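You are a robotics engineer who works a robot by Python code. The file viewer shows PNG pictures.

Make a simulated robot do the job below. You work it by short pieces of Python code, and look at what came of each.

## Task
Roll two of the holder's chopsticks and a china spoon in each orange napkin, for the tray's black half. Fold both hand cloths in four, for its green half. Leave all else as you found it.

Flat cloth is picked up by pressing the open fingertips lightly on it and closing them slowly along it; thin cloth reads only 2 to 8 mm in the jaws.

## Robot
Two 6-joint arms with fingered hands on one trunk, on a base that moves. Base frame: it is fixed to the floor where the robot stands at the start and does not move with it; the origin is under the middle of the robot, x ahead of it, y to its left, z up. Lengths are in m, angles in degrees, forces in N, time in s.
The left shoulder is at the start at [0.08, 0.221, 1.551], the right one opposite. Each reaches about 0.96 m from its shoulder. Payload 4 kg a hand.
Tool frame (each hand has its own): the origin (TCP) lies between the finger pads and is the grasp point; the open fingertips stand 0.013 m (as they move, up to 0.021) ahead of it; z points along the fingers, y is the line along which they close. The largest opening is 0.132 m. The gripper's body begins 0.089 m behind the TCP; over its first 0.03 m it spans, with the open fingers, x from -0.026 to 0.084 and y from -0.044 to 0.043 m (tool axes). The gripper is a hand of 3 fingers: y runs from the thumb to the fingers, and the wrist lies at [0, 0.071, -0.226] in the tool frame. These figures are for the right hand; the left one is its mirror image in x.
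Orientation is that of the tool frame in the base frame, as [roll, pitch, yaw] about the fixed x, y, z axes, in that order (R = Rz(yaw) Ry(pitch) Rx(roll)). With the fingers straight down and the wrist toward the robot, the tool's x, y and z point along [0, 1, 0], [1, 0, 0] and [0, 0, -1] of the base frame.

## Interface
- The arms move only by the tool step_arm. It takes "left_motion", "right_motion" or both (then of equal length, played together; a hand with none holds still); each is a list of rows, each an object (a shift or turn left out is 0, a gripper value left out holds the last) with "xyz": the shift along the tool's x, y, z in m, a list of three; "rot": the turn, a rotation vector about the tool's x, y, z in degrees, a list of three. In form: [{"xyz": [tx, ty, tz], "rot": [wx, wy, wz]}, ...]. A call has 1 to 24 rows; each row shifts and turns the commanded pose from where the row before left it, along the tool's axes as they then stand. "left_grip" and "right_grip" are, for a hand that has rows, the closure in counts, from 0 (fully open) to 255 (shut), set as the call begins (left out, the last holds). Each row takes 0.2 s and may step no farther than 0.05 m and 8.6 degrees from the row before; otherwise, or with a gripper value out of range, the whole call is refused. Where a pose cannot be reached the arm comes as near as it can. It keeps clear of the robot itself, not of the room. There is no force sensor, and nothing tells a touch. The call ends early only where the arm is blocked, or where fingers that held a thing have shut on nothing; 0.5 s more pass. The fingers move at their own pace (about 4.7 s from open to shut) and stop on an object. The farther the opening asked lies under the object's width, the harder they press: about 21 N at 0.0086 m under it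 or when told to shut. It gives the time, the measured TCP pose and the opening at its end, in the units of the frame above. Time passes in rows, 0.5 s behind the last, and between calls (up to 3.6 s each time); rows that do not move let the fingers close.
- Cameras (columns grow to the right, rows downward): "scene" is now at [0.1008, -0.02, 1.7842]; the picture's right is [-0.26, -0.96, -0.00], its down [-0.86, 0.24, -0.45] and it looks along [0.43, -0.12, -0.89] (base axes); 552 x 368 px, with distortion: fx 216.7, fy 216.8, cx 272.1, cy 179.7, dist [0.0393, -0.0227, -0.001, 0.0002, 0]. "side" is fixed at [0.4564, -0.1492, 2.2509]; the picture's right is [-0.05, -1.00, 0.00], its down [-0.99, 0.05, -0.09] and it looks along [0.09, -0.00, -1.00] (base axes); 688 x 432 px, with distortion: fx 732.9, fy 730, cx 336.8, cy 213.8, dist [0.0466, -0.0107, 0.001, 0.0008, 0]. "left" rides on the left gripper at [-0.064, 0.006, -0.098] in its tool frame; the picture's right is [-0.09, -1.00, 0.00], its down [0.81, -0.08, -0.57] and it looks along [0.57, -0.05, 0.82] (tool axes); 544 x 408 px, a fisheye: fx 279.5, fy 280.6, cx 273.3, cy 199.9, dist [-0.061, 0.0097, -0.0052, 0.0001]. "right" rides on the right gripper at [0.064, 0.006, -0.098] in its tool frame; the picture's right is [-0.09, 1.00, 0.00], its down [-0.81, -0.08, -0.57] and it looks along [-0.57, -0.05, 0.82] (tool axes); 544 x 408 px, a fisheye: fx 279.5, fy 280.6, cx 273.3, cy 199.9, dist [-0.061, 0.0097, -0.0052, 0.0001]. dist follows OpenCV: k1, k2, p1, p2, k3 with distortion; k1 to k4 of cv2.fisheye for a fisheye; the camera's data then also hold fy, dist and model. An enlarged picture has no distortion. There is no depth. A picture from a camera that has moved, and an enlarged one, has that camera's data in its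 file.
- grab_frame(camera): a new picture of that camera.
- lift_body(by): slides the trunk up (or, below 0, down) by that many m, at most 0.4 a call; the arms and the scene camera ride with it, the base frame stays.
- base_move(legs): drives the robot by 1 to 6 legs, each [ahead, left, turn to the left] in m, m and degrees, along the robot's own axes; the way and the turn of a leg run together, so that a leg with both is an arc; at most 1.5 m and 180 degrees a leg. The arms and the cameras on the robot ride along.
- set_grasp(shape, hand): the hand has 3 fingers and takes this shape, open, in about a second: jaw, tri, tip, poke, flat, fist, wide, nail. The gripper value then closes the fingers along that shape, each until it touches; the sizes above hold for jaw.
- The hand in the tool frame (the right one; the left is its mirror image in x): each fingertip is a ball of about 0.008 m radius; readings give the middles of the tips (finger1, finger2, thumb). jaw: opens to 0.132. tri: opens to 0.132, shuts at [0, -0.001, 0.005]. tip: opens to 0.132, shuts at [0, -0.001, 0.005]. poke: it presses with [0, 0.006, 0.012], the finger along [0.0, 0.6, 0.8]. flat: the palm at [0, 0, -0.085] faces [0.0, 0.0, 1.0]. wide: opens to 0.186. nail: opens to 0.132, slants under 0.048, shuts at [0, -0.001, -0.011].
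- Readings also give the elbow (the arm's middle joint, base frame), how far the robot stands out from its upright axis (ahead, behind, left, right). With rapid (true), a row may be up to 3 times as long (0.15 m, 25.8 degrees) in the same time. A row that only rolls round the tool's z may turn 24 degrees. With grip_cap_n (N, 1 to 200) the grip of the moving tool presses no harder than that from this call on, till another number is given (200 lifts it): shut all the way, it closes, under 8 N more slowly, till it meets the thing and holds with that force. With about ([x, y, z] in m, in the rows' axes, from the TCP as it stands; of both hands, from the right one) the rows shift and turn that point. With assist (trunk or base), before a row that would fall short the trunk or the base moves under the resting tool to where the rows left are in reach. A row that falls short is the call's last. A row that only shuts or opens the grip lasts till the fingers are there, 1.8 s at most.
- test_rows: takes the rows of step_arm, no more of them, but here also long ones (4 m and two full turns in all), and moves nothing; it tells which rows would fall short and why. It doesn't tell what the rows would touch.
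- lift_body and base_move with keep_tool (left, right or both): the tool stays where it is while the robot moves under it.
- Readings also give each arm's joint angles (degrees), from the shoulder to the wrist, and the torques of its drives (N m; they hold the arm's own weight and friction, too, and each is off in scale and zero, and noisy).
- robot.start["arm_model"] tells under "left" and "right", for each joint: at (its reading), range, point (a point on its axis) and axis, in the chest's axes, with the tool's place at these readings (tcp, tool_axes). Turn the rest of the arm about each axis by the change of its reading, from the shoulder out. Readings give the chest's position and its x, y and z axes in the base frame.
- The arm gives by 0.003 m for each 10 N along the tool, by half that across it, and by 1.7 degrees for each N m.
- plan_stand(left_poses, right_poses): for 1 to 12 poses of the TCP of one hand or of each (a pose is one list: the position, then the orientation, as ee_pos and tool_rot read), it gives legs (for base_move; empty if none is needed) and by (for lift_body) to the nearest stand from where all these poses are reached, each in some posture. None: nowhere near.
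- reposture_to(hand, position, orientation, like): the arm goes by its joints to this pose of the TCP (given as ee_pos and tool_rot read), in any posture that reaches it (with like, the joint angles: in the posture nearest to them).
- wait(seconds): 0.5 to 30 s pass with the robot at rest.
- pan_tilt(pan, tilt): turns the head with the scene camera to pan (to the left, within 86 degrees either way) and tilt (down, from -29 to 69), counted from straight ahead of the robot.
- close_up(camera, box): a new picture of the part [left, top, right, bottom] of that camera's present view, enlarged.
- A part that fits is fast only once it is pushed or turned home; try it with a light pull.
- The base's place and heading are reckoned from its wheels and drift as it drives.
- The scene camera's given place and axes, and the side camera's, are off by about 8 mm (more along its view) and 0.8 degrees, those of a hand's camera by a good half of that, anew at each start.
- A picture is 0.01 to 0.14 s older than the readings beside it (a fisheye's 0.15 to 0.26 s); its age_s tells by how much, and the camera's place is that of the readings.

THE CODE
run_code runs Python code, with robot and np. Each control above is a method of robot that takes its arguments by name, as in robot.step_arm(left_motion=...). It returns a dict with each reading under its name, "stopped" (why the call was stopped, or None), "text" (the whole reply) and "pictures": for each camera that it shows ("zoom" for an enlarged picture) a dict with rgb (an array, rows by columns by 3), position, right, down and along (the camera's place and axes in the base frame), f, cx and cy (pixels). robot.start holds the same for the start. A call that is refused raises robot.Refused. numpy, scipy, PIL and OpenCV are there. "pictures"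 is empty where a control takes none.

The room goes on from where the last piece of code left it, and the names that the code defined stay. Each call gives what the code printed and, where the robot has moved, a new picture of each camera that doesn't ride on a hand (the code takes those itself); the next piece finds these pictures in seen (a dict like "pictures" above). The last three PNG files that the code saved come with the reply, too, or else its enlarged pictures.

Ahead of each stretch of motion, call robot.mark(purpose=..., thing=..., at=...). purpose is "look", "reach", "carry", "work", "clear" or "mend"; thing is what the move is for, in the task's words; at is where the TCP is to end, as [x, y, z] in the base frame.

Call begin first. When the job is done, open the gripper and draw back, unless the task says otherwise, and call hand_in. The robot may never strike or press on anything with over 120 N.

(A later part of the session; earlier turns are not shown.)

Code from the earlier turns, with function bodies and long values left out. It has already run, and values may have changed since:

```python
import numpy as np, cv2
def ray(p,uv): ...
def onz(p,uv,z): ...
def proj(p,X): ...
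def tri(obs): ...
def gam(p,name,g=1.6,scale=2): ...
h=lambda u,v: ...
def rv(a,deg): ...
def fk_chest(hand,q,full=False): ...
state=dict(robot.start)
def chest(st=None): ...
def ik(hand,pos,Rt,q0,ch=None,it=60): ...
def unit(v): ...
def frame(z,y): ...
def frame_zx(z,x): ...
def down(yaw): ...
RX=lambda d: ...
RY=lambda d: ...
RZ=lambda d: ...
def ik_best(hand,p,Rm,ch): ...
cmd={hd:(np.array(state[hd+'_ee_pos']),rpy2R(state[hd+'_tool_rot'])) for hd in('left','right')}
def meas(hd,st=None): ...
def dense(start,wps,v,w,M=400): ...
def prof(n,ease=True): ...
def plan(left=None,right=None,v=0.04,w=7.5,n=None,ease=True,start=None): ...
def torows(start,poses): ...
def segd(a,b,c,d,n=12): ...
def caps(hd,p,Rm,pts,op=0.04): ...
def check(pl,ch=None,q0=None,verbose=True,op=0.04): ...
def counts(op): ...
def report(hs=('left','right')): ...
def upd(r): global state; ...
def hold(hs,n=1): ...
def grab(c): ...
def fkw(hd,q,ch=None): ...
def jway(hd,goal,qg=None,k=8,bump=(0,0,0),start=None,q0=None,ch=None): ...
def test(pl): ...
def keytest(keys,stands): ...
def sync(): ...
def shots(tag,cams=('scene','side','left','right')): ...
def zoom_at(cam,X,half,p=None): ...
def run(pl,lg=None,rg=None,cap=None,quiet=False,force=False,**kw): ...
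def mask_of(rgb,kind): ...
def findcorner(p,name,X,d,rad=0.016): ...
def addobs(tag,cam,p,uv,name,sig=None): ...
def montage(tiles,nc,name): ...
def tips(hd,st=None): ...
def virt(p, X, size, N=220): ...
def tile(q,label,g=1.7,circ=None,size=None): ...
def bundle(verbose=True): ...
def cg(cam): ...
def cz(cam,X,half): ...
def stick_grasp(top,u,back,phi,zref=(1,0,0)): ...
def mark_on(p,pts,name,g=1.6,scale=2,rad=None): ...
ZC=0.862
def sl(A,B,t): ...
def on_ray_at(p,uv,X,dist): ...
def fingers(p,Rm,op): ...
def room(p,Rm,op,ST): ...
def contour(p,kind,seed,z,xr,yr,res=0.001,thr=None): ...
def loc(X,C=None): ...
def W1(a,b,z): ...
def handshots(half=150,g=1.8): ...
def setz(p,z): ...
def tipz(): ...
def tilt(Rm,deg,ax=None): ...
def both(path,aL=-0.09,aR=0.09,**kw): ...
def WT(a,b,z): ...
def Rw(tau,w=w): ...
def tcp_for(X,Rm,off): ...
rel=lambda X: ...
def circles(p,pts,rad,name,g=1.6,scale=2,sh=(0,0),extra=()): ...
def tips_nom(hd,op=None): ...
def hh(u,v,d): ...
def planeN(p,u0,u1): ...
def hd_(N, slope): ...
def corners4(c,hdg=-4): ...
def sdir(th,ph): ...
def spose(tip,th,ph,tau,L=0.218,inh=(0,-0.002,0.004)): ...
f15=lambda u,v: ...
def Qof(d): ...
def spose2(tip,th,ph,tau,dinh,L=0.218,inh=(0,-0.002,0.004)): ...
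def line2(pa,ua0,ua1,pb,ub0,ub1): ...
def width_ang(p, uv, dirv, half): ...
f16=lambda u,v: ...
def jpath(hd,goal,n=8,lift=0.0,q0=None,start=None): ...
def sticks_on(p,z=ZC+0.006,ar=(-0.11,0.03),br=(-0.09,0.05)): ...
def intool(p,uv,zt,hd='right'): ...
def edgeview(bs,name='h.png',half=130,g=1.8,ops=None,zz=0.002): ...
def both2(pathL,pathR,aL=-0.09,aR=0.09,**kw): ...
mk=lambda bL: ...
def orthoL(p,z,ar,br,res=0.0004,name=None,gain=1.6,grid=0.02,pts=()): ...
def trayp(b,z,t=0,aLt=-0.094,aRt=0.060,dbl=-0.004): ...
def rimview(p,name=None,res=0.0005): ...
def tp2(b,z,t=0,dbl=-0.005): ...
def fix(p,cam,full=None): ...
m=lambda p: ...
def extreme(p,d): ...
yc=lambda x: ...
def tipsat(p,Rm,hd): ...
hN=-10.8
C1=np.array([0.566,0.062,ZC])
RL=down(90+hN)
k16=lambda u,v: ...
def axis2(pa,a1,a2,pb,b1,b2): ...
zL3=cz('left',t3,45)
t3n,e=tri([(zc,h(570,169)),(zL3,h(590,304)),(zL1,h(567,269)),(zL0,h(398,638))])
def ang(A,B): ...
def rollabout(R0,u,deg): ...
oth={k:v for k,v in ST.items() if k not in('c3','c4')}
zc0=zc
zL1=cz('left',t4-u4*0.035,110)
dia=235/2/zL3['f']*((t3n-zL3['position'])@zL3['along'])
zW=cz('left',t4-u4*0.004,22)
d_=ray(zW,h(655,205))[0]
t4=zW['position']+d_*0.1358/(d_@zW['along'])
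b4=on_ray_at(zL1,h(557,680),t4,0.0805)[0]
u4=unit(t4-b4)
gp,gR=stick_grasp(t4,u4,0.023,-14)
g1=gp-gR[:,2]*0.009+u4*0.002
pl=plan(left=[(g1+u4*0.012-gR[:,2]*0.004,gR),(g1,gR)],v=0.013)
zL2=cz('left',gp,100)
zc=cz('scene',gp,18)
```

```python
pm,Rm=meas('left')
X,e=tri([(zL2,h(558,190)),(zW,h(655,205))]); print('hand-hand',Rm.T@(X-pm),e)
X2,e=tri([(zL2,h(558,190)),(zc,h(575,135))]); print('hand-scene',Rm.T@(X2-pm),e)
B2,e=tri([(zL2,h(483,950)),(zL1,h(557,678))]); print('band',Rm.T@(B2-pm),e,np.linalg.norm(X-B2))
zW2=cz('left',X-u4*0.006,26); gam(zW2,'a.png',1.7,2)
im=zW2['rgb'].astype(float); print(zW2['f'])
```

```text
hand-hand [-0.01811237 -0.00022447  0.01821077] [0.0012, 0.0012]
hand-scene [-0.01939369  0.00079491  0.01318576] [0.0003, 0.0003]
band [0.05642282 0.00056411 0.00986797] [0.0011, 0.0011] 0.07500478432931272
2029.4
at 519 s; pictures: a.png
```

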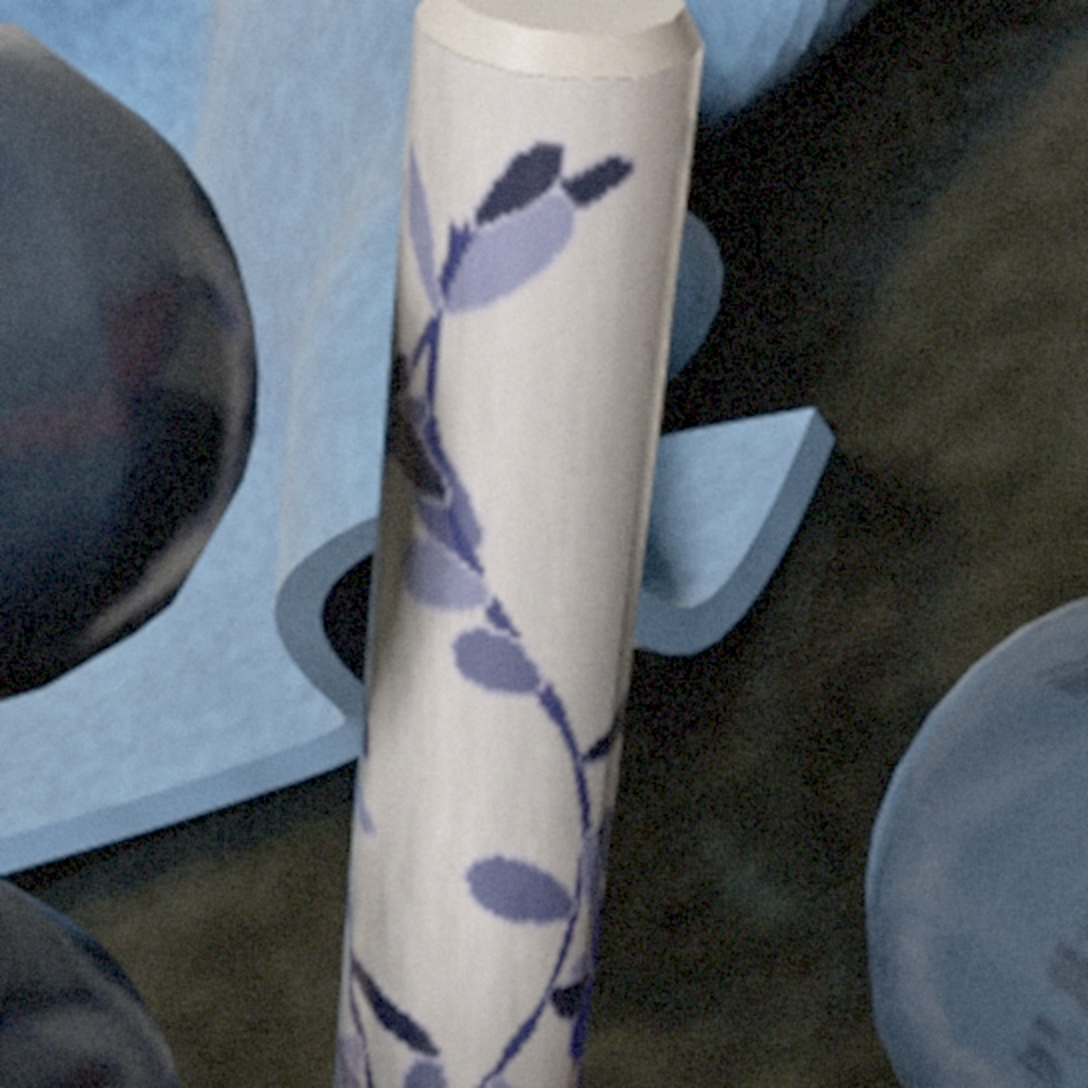

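```python
print(Rm.T@(zW2['position']-pm), Rm.T@(zL2['position']-pm), zL3['f'], (t3n-zL3['position'])@zL3['along'])
print((X2-zW2['position'])@zW2['along'], (X-zW2['position'])@zW2['along'])
d_=ray(zW2,h(554,100))[0]; Y=zW2['position']+d_*0.1006/(d_@zW2['along']); print(Rm.T@(Y-pm))
print(zW2['rgb'].shape,zW2['cx'],zW2['cy'],zW['cx'],zW['cy'])
# finger balls for scale: 
print([ (round((t-zW2['position'])@zW2['along'],4),(proj(zW2,t)[0]*2).round()) for t in tips('left')])
```

```text
[-0.04996965  0.00511237 -0.08706681] [-0.04996965  0.00511237 -0.08706681] 1595.2 0.09526526740764092
0.09963982100416689 0.1045309370060372
[-0.01671532  0.00093869  0.01248178]
(544, 544, 3) 251.7 659.2 303.5 362.0
[(np.float64(0.0963), array([-117.,  354.])), (np.float64(0.1113), array([ -72., 1163.])), (np.float64(0.1045), array([1232.,  917.]))]
at 519 s; pictures: none, as the robot has not moved
```

```python
sync(); gR=Rm; gp=pm+Rm@[0.0038,0.0008,0.0096]
run(plan(left=[(gp,gR)],n=2,ease=False),quiet=True)
run(hold(['left']),lg=255,cap=10); print(state['left_fingertips'])
pm,Rm=meas('left')
zL2=cz('left',gp+Rm[:,0]*0.01,110); mark_on(zL2,list(tips('left')),'a.png',g=1.7,scale=2)
zc=cz('scene',gp,18); mark_on(zc,list(tips('left')),'b.png',g=1.7,scale=2)
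```

```text
left at [0.6255 0.4301 1.0327] err mm [ 0.2 -0.1 -0.1] deg 0.14 open 0.0025 q [ 27.  -8. 102.  42. -53.  16.] tau [-1.15  6.13  9.81  0.52  0.74  0.02]
t 521.2 chest [0.0433, 0.0194, 1.5214] stopped None
[[-0.0117, 0.0055, 0.0025], [0.0113, 0.0054, 0.0035], [-0.0003, -0.0056, 0.0023]]
at 521 s; pictures: scene, side, a.png, b.png
```

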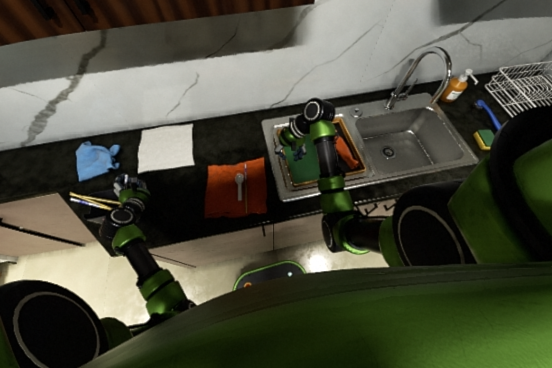

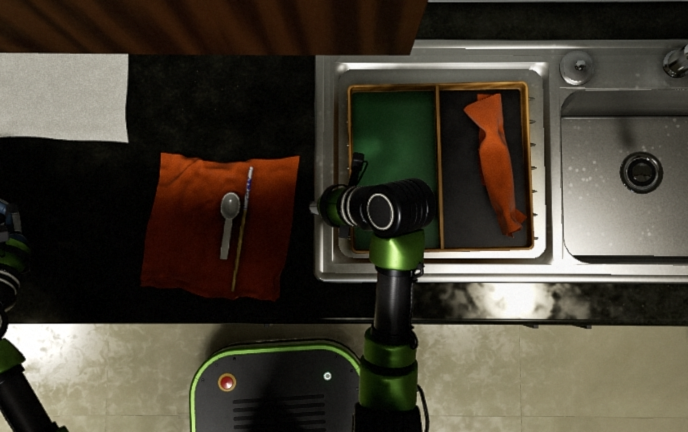

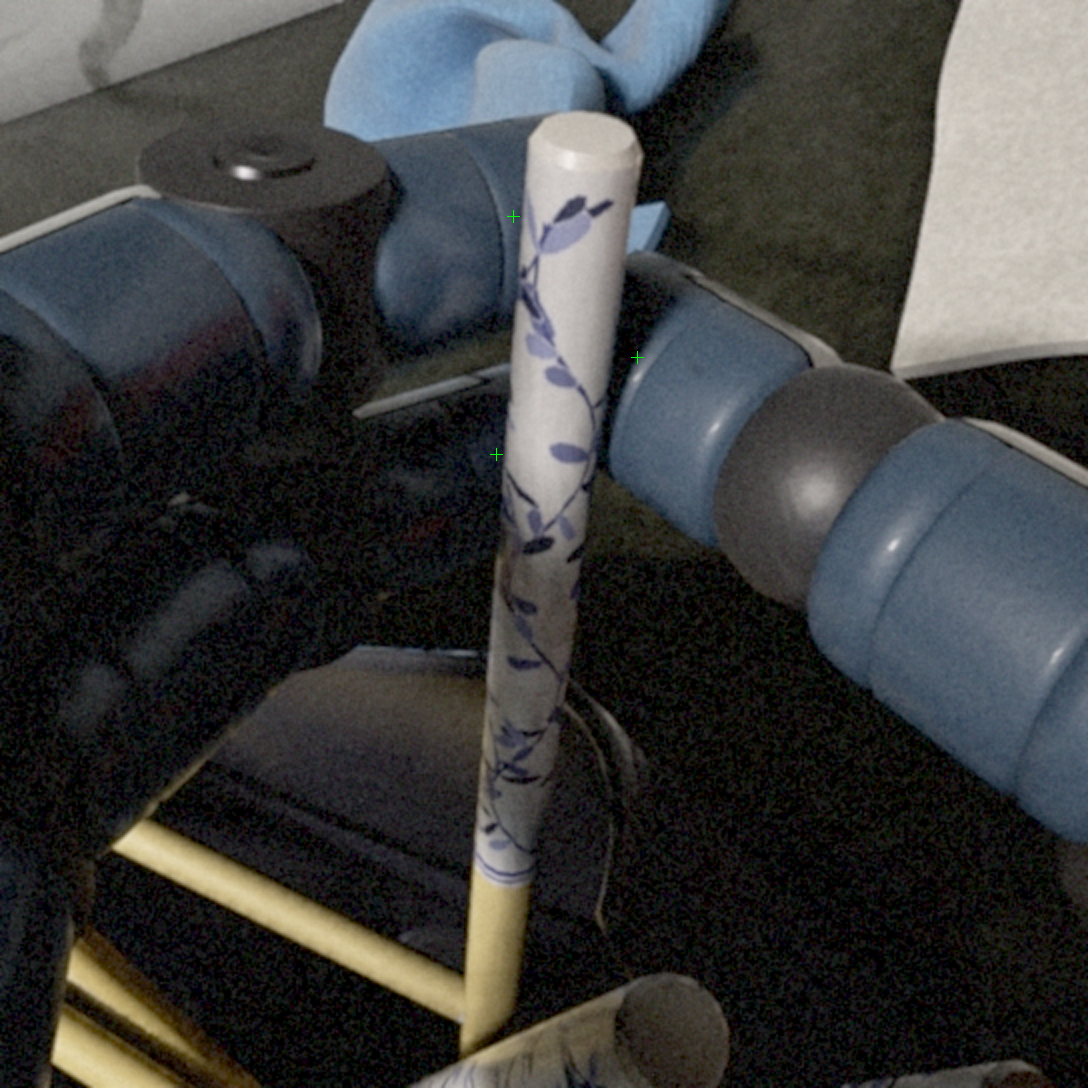

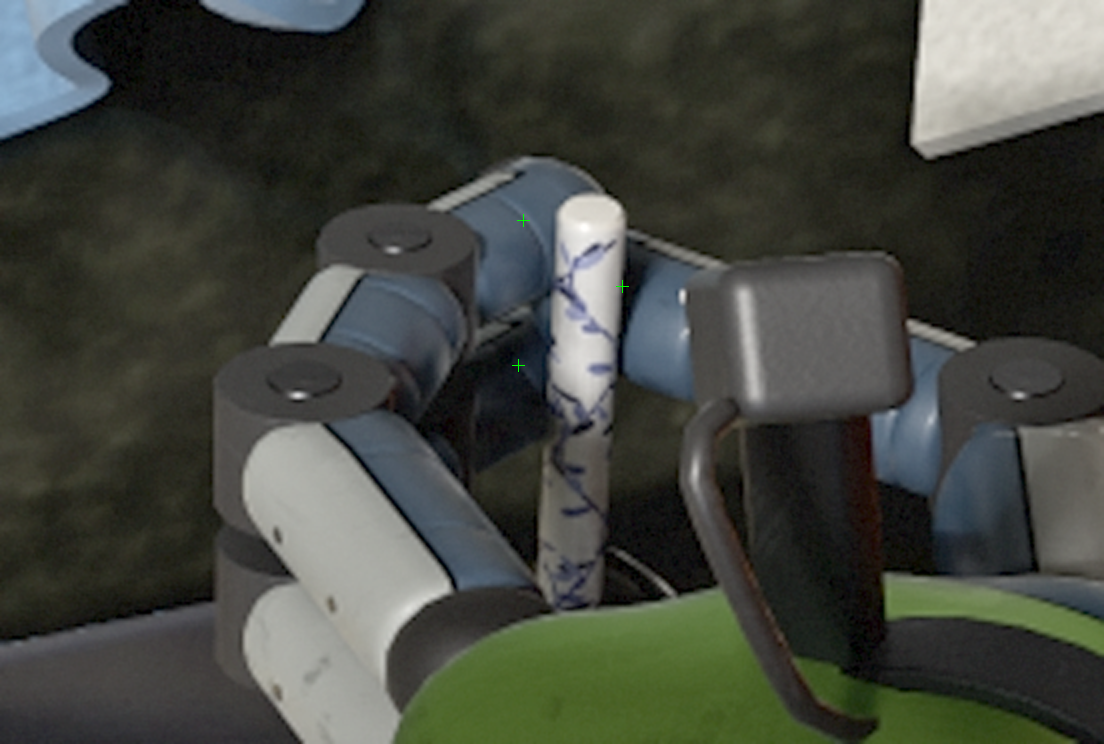

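```python
d_=ray(zL2,h(583,190))[0]; D2=zL2['f']*0.007017/(115/2); Y=zL2['position']+d_*D2/(d_@zL2['along']); print('width',Rm.T@(Y-pm))
X2,e=tri([(zL2,h(586,133)),(zc,h(591,208))]); print('hand-scene',Rm.T@(X2-pm),e)
zA=zL2; sync()
cen=pm+Rm@[0,0,-0.008]; gR=Rm@rv([1,0,0],-20); gp=cen-gR[:,2]*0.004
oth['c7']
robot.mark(purpose='mend',thing='fourth chopstick, pinched anew',at=gp.round(3).tolist())
pl={'left':[(cen+sl(Rm,gR,s)@[0,0,0.008-0.012*t],sl(Rm,gR,s)) for s,t in((0.1,0.0),(0.35,0.2),(0.65,0.6),(0.9,0.9),(1,1))]}; check(pl,op=0.017); print(min(room(p,Rm_,0.017,oth) for p,Rm_ in pl['left']))
run(pl,lg=counts(0.017))
pm,Rm=meas('left')
zL2=cz('left',gp+Rm[:,0]*0.01,110); mark_on(zL2,list(tips('left')),'a.png',g=1.7,scale=2)
zc=cz('scene',gp,18); mark_on(zc,list(tips('left')),'b.png',g=1.7,scale=2)
```

```text
width [-0.02143826  0.00125394 -0.0154134 ]
hand-scene [-0.02435216  0.00185592 -0.01451374] [0.0006, 0.0006]
left 5 rows; ik err 0.0000 0.0 qmin [ 14. -11.  97.  16. -50.  17.] qmax [ 26.  -8. 101.  41. -22.  41.] end [ 14. -11.  97.  16. -22.  41.] dq 10.0
   near: {'holder': (0.056, 'fing', 0), 'c7': (-0.001, 'fing', 4), 'c5': (0.003, 'palm', 1), 'c6': (0.011, 'thumb', 3), 'c2': (-0.007, 'palm', 2), 'c4': (-0.005, 'fing', 0)}
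(np.float64(0.011210450452724762), 'c2')
left at [0.6152 0.4235 1.035 ] err mm [-0.3 -0.6  0.3] deg 0.38 open 0.0167 q [ 15. -12.  98.  17. -21.  40.] tau [-1.11  4.85  9.5   0.06  1.11 -0.06]
t 522.9 chest [0.0432, 0.0193, 1.5214] stopped None
at 523 s; pictures: scene, side, a.png, b.png
```

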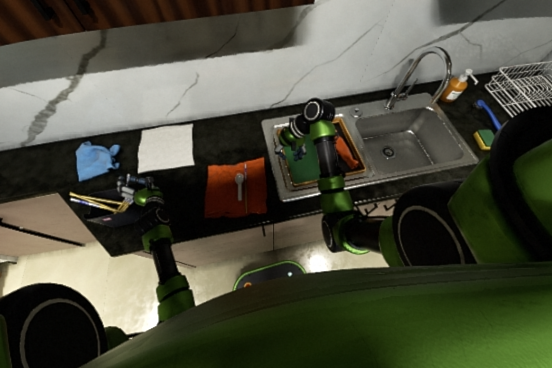

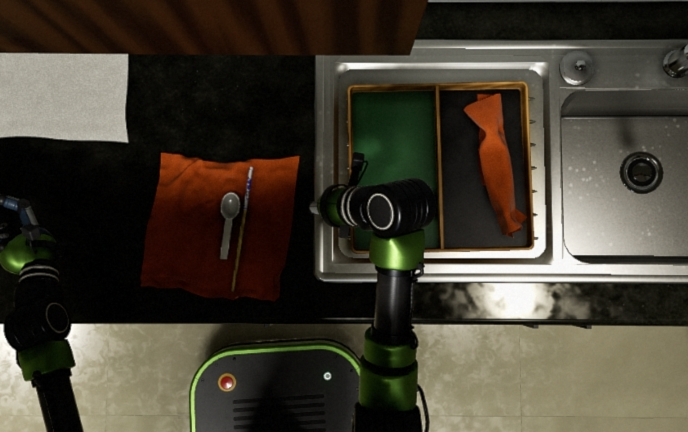

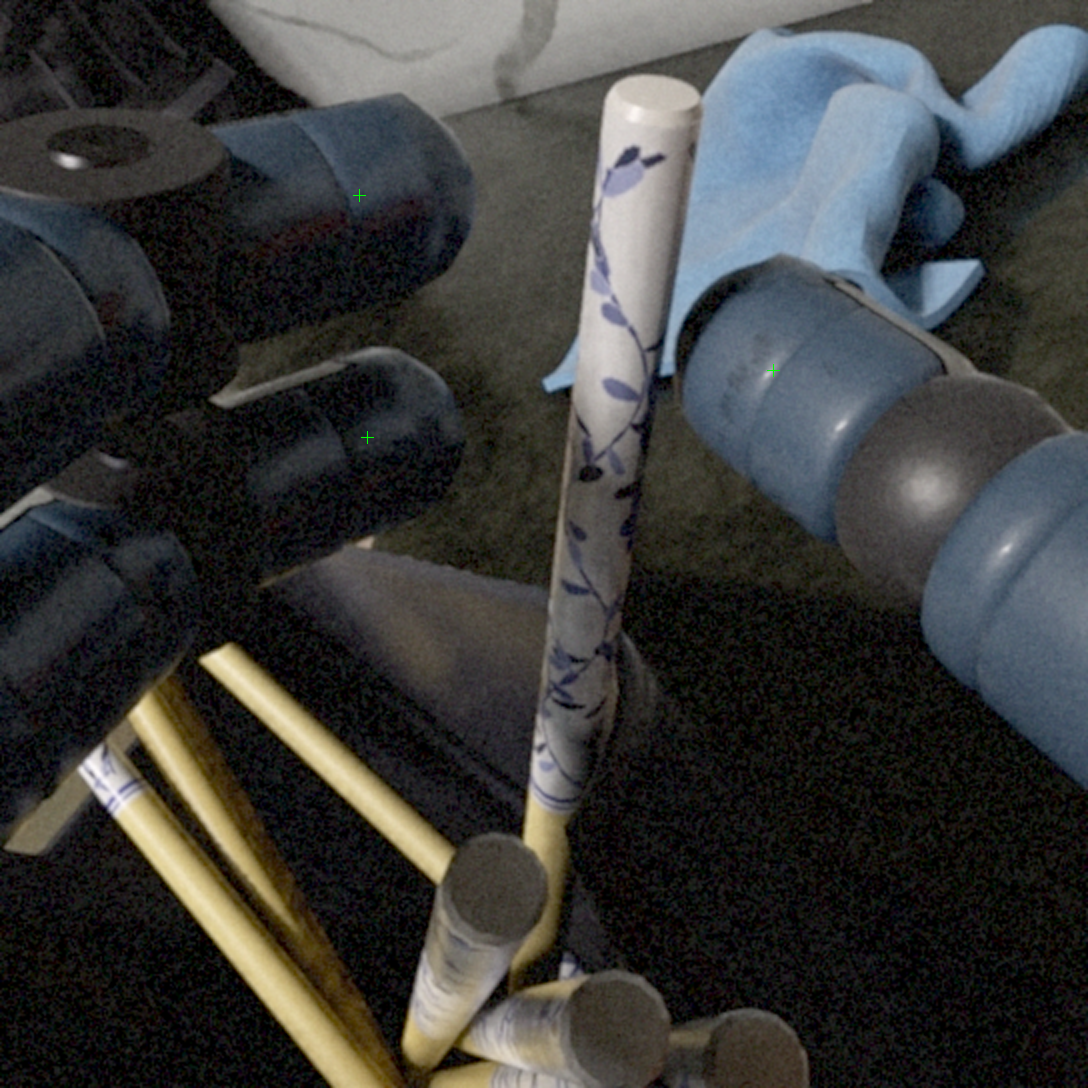

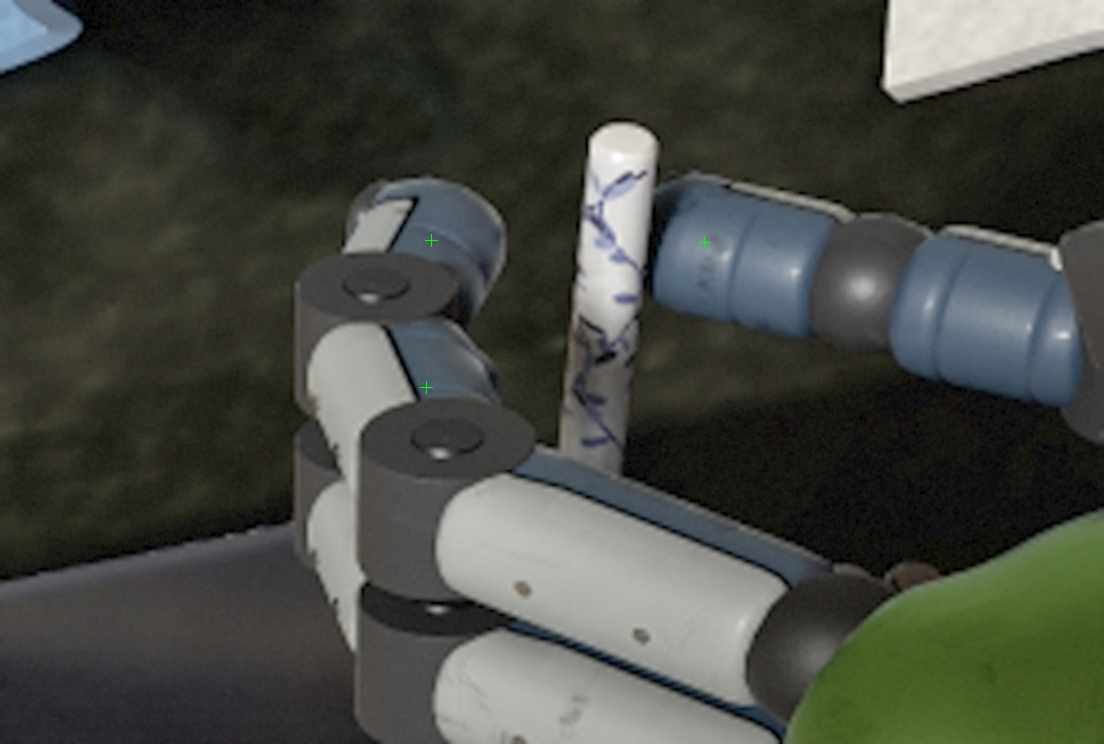

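```python
t4,e=tri([(zL2,h(656,95)),(zc,h(624,138))]); print('hand-scene',Rm.T@(t4-pm),e)
u4,an_=axis2(zc,(624,138),(593,445),zL2,(656,95),(555,795)); print(u4,an_,Rm.T@u4)
d_=ray(zL2,h(649,150))[0]; D2=zL2['f']*0.007017/(97/2); Y=zL2['position']+d_*D2/(d_@zL2['along']); print('width',Rm.T@(Y-pm))
b4=on_ray_at(zL2,h(555,795),t4,0.0805)[0]; print(Rm.T@(b4-pm),Rm.T@unit(t4-b4))
print(state['left_fingertips'])
```

```text
hand-scene [-0.02273418 -0.00405221  0.00011734] [0.0003, 0.0003]
[ 0.36730982 -0.50896734  0.77848297] 30.213041107610795 [-9.97081779e-01  3.02222432e-07 -7.63408556e-02]
width [-0.01909246 -0.00420041 -0.00032371]
[ 0.05757514 -0.00414444  0.00565408] [-0.99763124  0.00114572 -0.06877937]
[[-0.0119, 0.0173, 0.0041], [0.0114, 0.0168, 0.0053], [0.0005, -0.0177, 0.0041]]
at 523 s; pictures: none, as the robot has not moved
```

```python
sync(); gR=Rm@rv([0,1,0],-4.2); gp=pm+Rm@[0.0008,-0.0040,0.0018-0.0039]
run(plan(left=[(gp,gR)],n=2,ease=False),quiet=True)
pm,Rm=meas('left'); print(Rm.T@(t4-pm),Rm.T@u4)
run(hold(['left']),lg=255,cap=10); print(state['left_fingertips'])
pm,Rm=meas('left')
zL2=cz('left',gp+Rm[:,0]*0.01,110); mark_on(zL2,list(tips('left')),'a.png',g=1.7,scale=2)
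zc=cz('scene',gp,18); mark_on(zc,list(tips('left')),'b.png',g=1.7,scale=2)
```

```text
[-0.02338326 -0.00020457  0.00381963] [-9.99992087e-01  3.92482662e-03 -6.49440424e-04]
left at [0.6151 0.4204 1.0316] err mm [-0.2  0.3 -0.3] deg 0.26 open 0.0025 q [ 16. -12.  95.  31. -17.  23.] tau [-0.42  5.78 10.18  0.16  0.84 -0.05]
t 525.2 chest [0.0431, 0.0193, 1.5214] stopped None
[[-0.0114, 0.0097, 0.0047], [0.0117, 0.0099, 0.0057], [0.0008, -0.0098, 0.0042]]
at 525 s; pictures: scene, side, a.png, b.png
```

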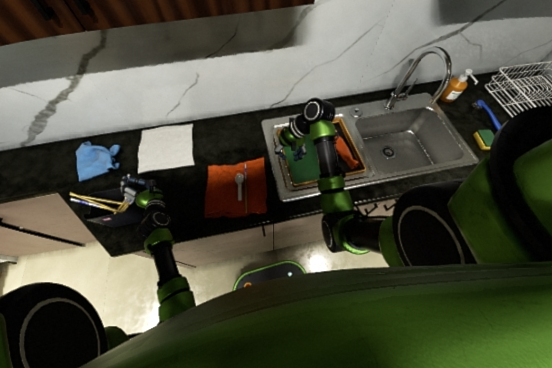

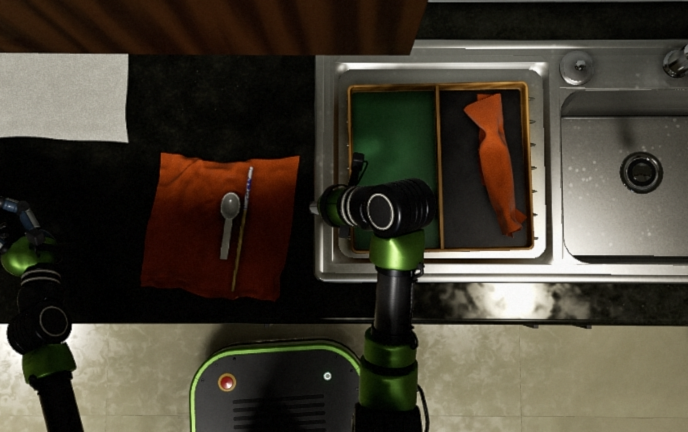

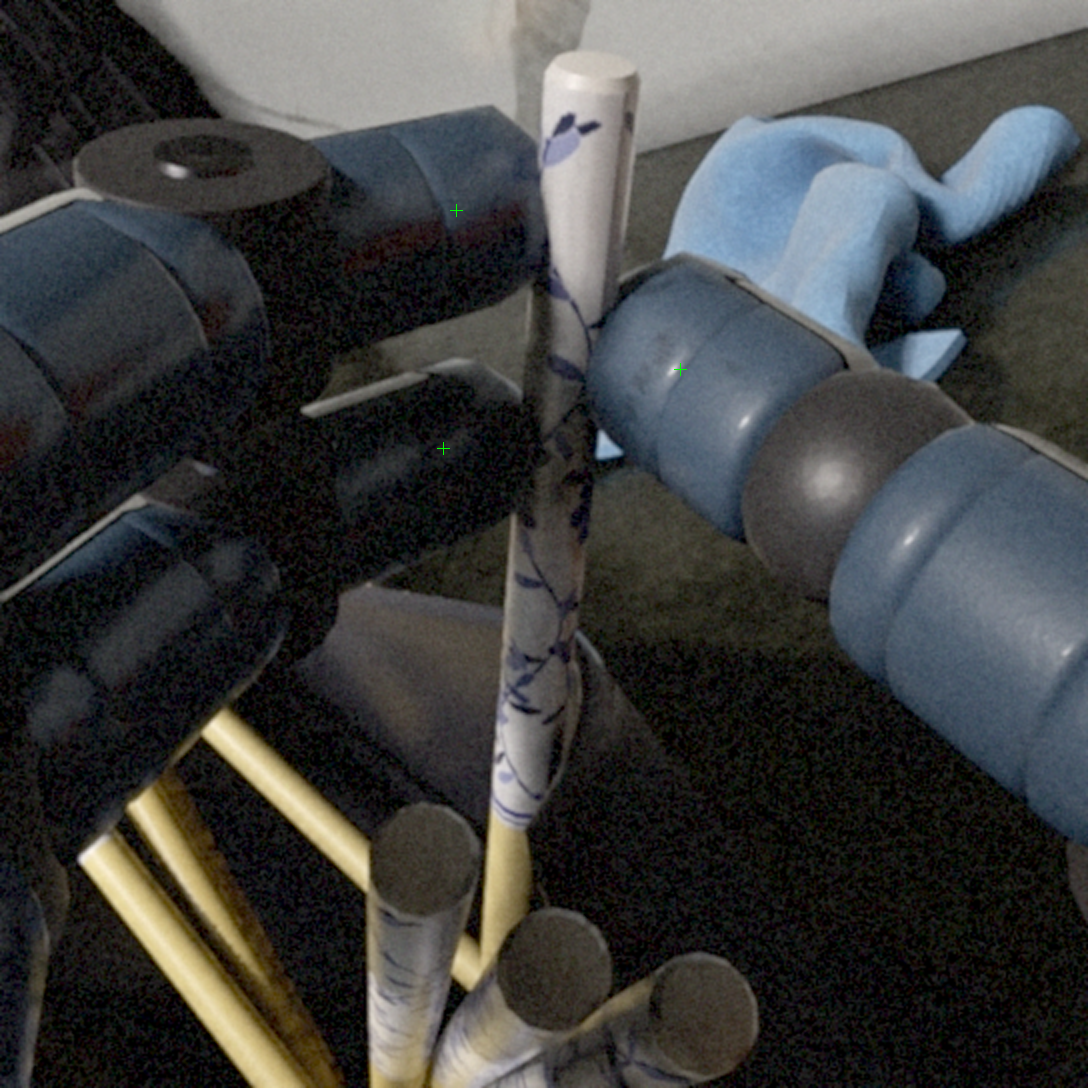

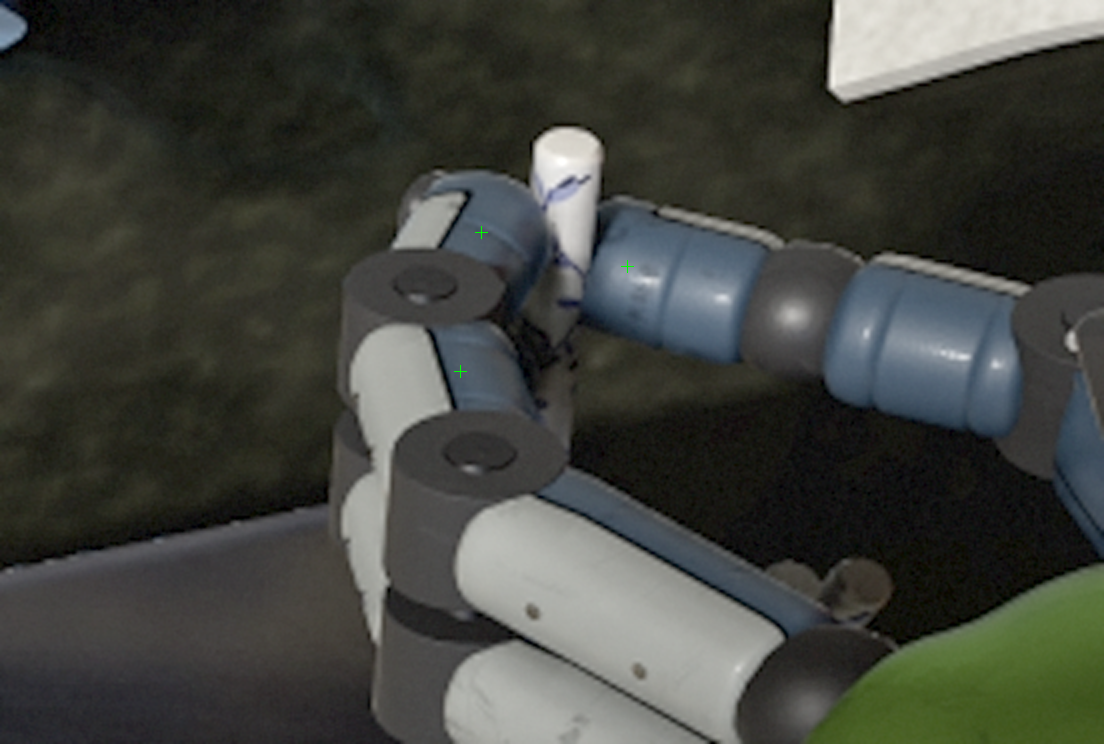

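```python
t4,e=tri([(zL2,h(592,67)),(zc,h(569,142))]); print(Rm.T@(t4-pm),e)
u4,an_=axis2(zc,(569,142),(545,400),zL2,(592,67),(516,810)); b4=on_ray_at(zL2,h(516,810),t4,0.0805)[0]; print(Rm.T@u4,Rm.T@unit(t4-b4))
u4=unit(u4+unit(t4-b4)); dinh=-Rm.T@u4; print(dinh)
sync(); p0,R0=cmd['left']
Rl2=RL@rv([0,1,0],-1.0); lay2=W1(0.095,-0.0535,0.0222)
R1=rollabout(R0,u4,20); R2=rollabout(R0,u4,50); pe=p0+u4*0.205
wl=[(p0+u4*0.05,rollabout(R0,u4,2)),(p0+u4*0.13,R1),(pe,R2),(pe+[0.006,-0.06,0.0],sl(R2,Rl2,0.08)),([0.67,0.16,1.09],sl(R2,Rl2,0.45)),(lay2+[0,0.015,0.075],sl(R2,Rl2,0.93)),(lay2+[0,0,0.028],Rl2)]
PL=plan(left=wl,v=0.026,w=7.5); check({**PL,'right':[cmd['right']]*len(PL['left'])},op=0.005); test(PL)
print([(p+Rm_@([0,0,0.004]+dinh*0.215)).round(3).tolist() for p,Rm_ in PL['left']])
```

```text
[-0.02371273  0.00043454  0.00314738] [0.0002, 0.0002]
[-0.99995957  0.00324128  0.00838795] [-0.99998401  0.00512877 -0.00238315]
[ 0.99998674 -0.00418509 -0.00300244]
left 29 rows; ik err 0.0000 0.0 qmin [-19. -12.  47.  17. -99.  30.] qmax [ 20.  33. 116.  47. -19.  93.] end [-19.  33.  47.  41. -77.  89.] dq 12.0
   near: {'c7': (-0.001, 'fing', 0), 'c5': (0.006, 'fing', 0), 'c6': (0.019, 'thumb', 0), 'c2': (-0.002, 'palm', 0), 'c4': (0.003, 'fing', 0)}
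right 29 rows; ik err 0.0000 0.0 qmin [   6.   10.  103.   41. -104.  108.] qmax [   6.   10.  103.   41. -104.  108.] end [   6.   10.  103.   41. -104.  108.] dq 0.0
   near: {}
   arm-arm 0.105 ('palm', 'thumb', 25)
every row is in reach
left fingertips at the last pose, as now bent (base frame): [[0.665, 0.044, 0.997], [0.643, 0.05, 0.991], [0.649, 0.029, 0.995]]
[[0.543, 0.526, 0.873], [0.551, 0.515, 0.89], [0.56, 0.502, 0.91], [0.57, 0.489, 0.93], [0.58, 0.475, 0.949], [0.589, 0.463, 0.968], [0.597, 0.453, 0.987], [0.605, 0.445, 1.005], [0.611, 0.436, 1.018], [0.614, 0.421, 1.023], [0.61, 0.393, 1.025], [0.605, 0.366, 1.027], [0.588, 0.338, 1.028], [0.57, 0.315, 1.019], [0.552, 0.296, 1.007], [0.536, 0.278, 0.994], [0.521, 0.26, 0.982], [0.507, 0.239, 0.973], [0.495, 0.215, 0.966], [0.484, 0.19, 0.962], [0.474, 0.165, 0.958], [0.464, 0.14, 0.955], [0.456, 0.115, 0.952], [0.449, 0.091, 0.948], [0.444, 0.068, 0.943], [0.44, 0.05, 0.935], [0.439, 0.039, 0.921], [0.438, 0.033, 0.91], [0.438, 0.031, 0.905]]
at 525 s; pictures: scene, side
```

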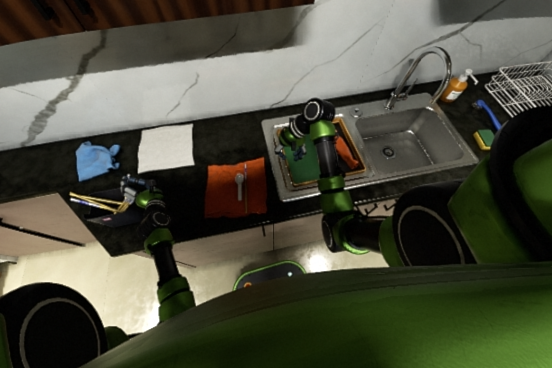

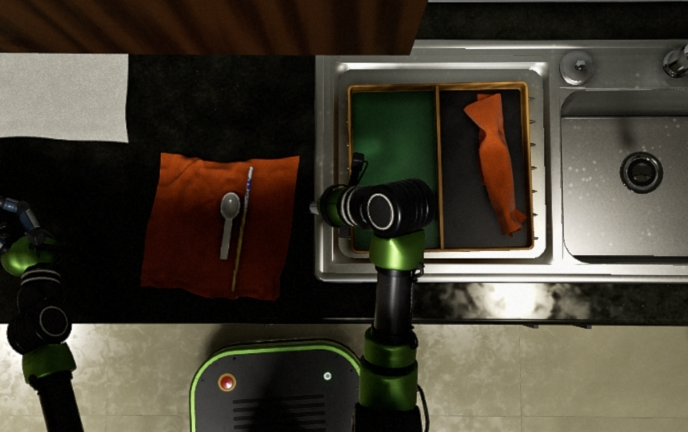

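```python
robot.mark(purpose='carry',thing='fourth chopstick to the second napkin',at=lay2.round(3).tolist())
run(PL)
pm,Rm=meas('left'); pts=[pm+Rm@([0,0.0004,0.0032]+dinh*t) for t in(-0.024,0.056,0.214)]
zl4=cz('left',pm+Rm[:,0]*0.05,200); mark_on(zl4,pts,'b.png',scale=2)
zd4=cz('side',C1,130); mark_on(zd4,pts,'c.png',scale=2)
zh=cz('scene',np.array([0.57,0.52,0.97]),45); gam(zh,'a.png',1.9,2)
```

```text
left at [ 0.6482 -0.0093  0.9134] err mm [-1.1 -0.9  1.2] deg 0.10 open 0.0031 q [-19.  32.  51.  40. -79.  90.] tau [-0.54 17.45  9.06  0.57  0.17  0.13]
t 532.6 chest [0.0446, 0.0183, 1.5214] stopped None
at 533 s; pictures: scene, side, b.png, c.png, a.png
```

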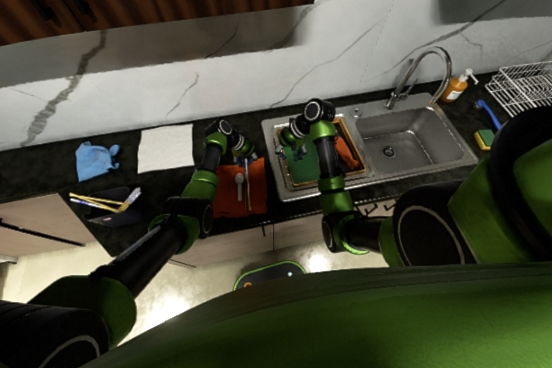

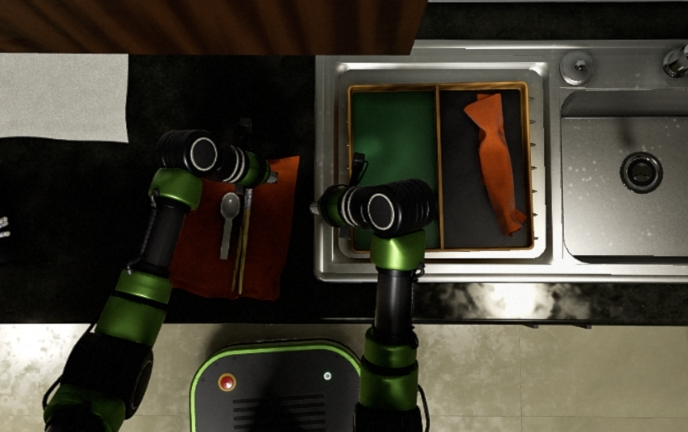

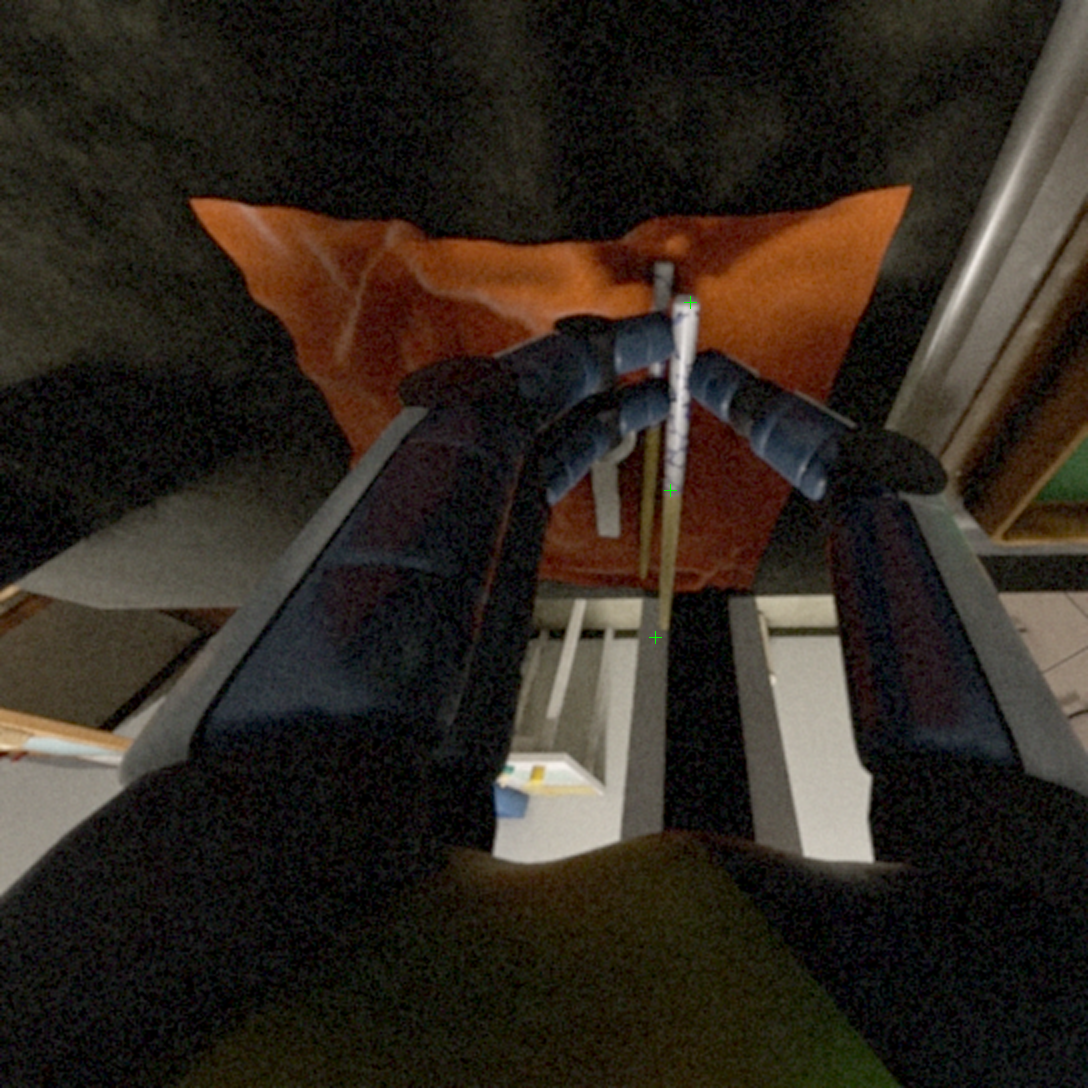

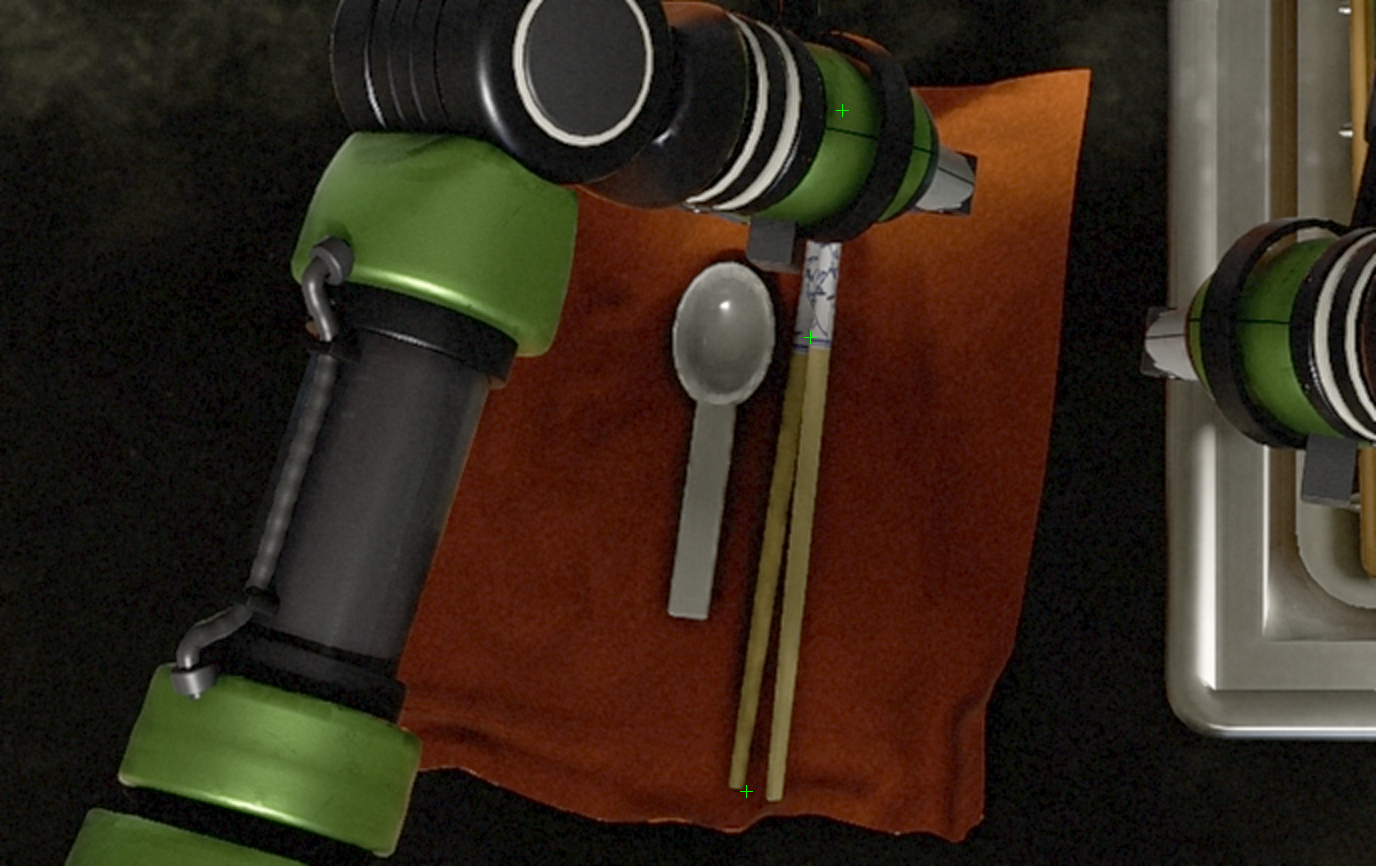

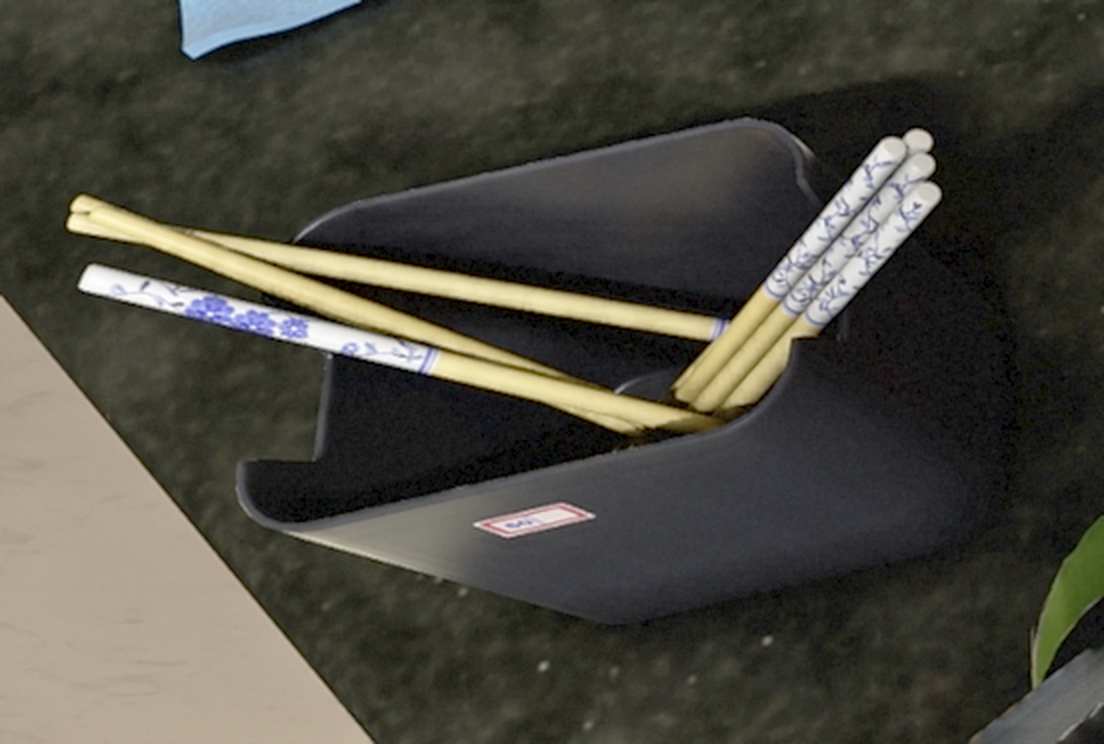

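```python
tipX,e=tri([(zd4,h(775,799)),(zl4,h(665,630))]); bandX,e2_=tri([(zd4,h(819,343)),(zl4,h(673,488))]); print(Rm.T@(tipX-pm),Rm.T@(bandX-pm),e,e2_)
s1t=onz(zd4,h(737,787),ZC+0.004); s1b=onz(zd4,h(800,348),ZC+0.0046); print(loc(s1t),loc(s1b))
dinh=unit(Rm.T@(tipX-pm)-np.array([0,0.0004,0.0035])); print(dinh)
dW=-sdir(hN+0.2,3.2)   # wanted direction grip -> tip
Rl2=frame_zx(unit(np.array([0,0,-1.])+dW*dW[2]),dW)@Qof(dinh).T
lay2=W1(0.096,-0.0535,0.0222)
print((lay2+Rl2@([0,0.0004,0.0035]+dinh*0.214)-C1)[2],loc(lay2+Rl2@([0,0.0004,0.0035]+dinh*0.214)),tipsat(lay2,Rl2,'left')[:,2]-ZC)
sync()
run(plan(left=[(lay2+[0,0,0.008],Rl2),(lay2,Rl2)],v=0.009))
zd4=cz('side',C1,130); orthoL(zd4,0.004,(-0.15,0.15),(-0.15,0.06),res=0.0003,name='c.png',gain=2.2)
gam(cg('left'),'b.png',1.9,2)
```

```text
[ 0.21566618 -0.00894462  0.00820293] [ 0.0576167  -0.00193497  0.00584544] [0.0012, 0.0012] [0.0009, 0.0009]
[-0.12037024 -0.04606903] [ 0.03708259 -0.0457274 ]
[ 0.9988256  -0.04327819  0.02178093]
0.0067570072066454046 [-0.11752991 -0.05384408] [0.0179093  0.01729364 0.01871377]
left at [ 0.6508 -0.0075  0.885 ] err mm [0.5 1.  0.8] deg 0.12 open 0.0031 q [-18.  34.  42.  42. -74.  83.] tau [-0.67 17.98  8.34  0.62  0.33  0.06]
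t 533.9 chest [0.0448, 0.0182, 1.5214] stopped None
at 534 s; pictures: scene, side, c.png, b.png
```

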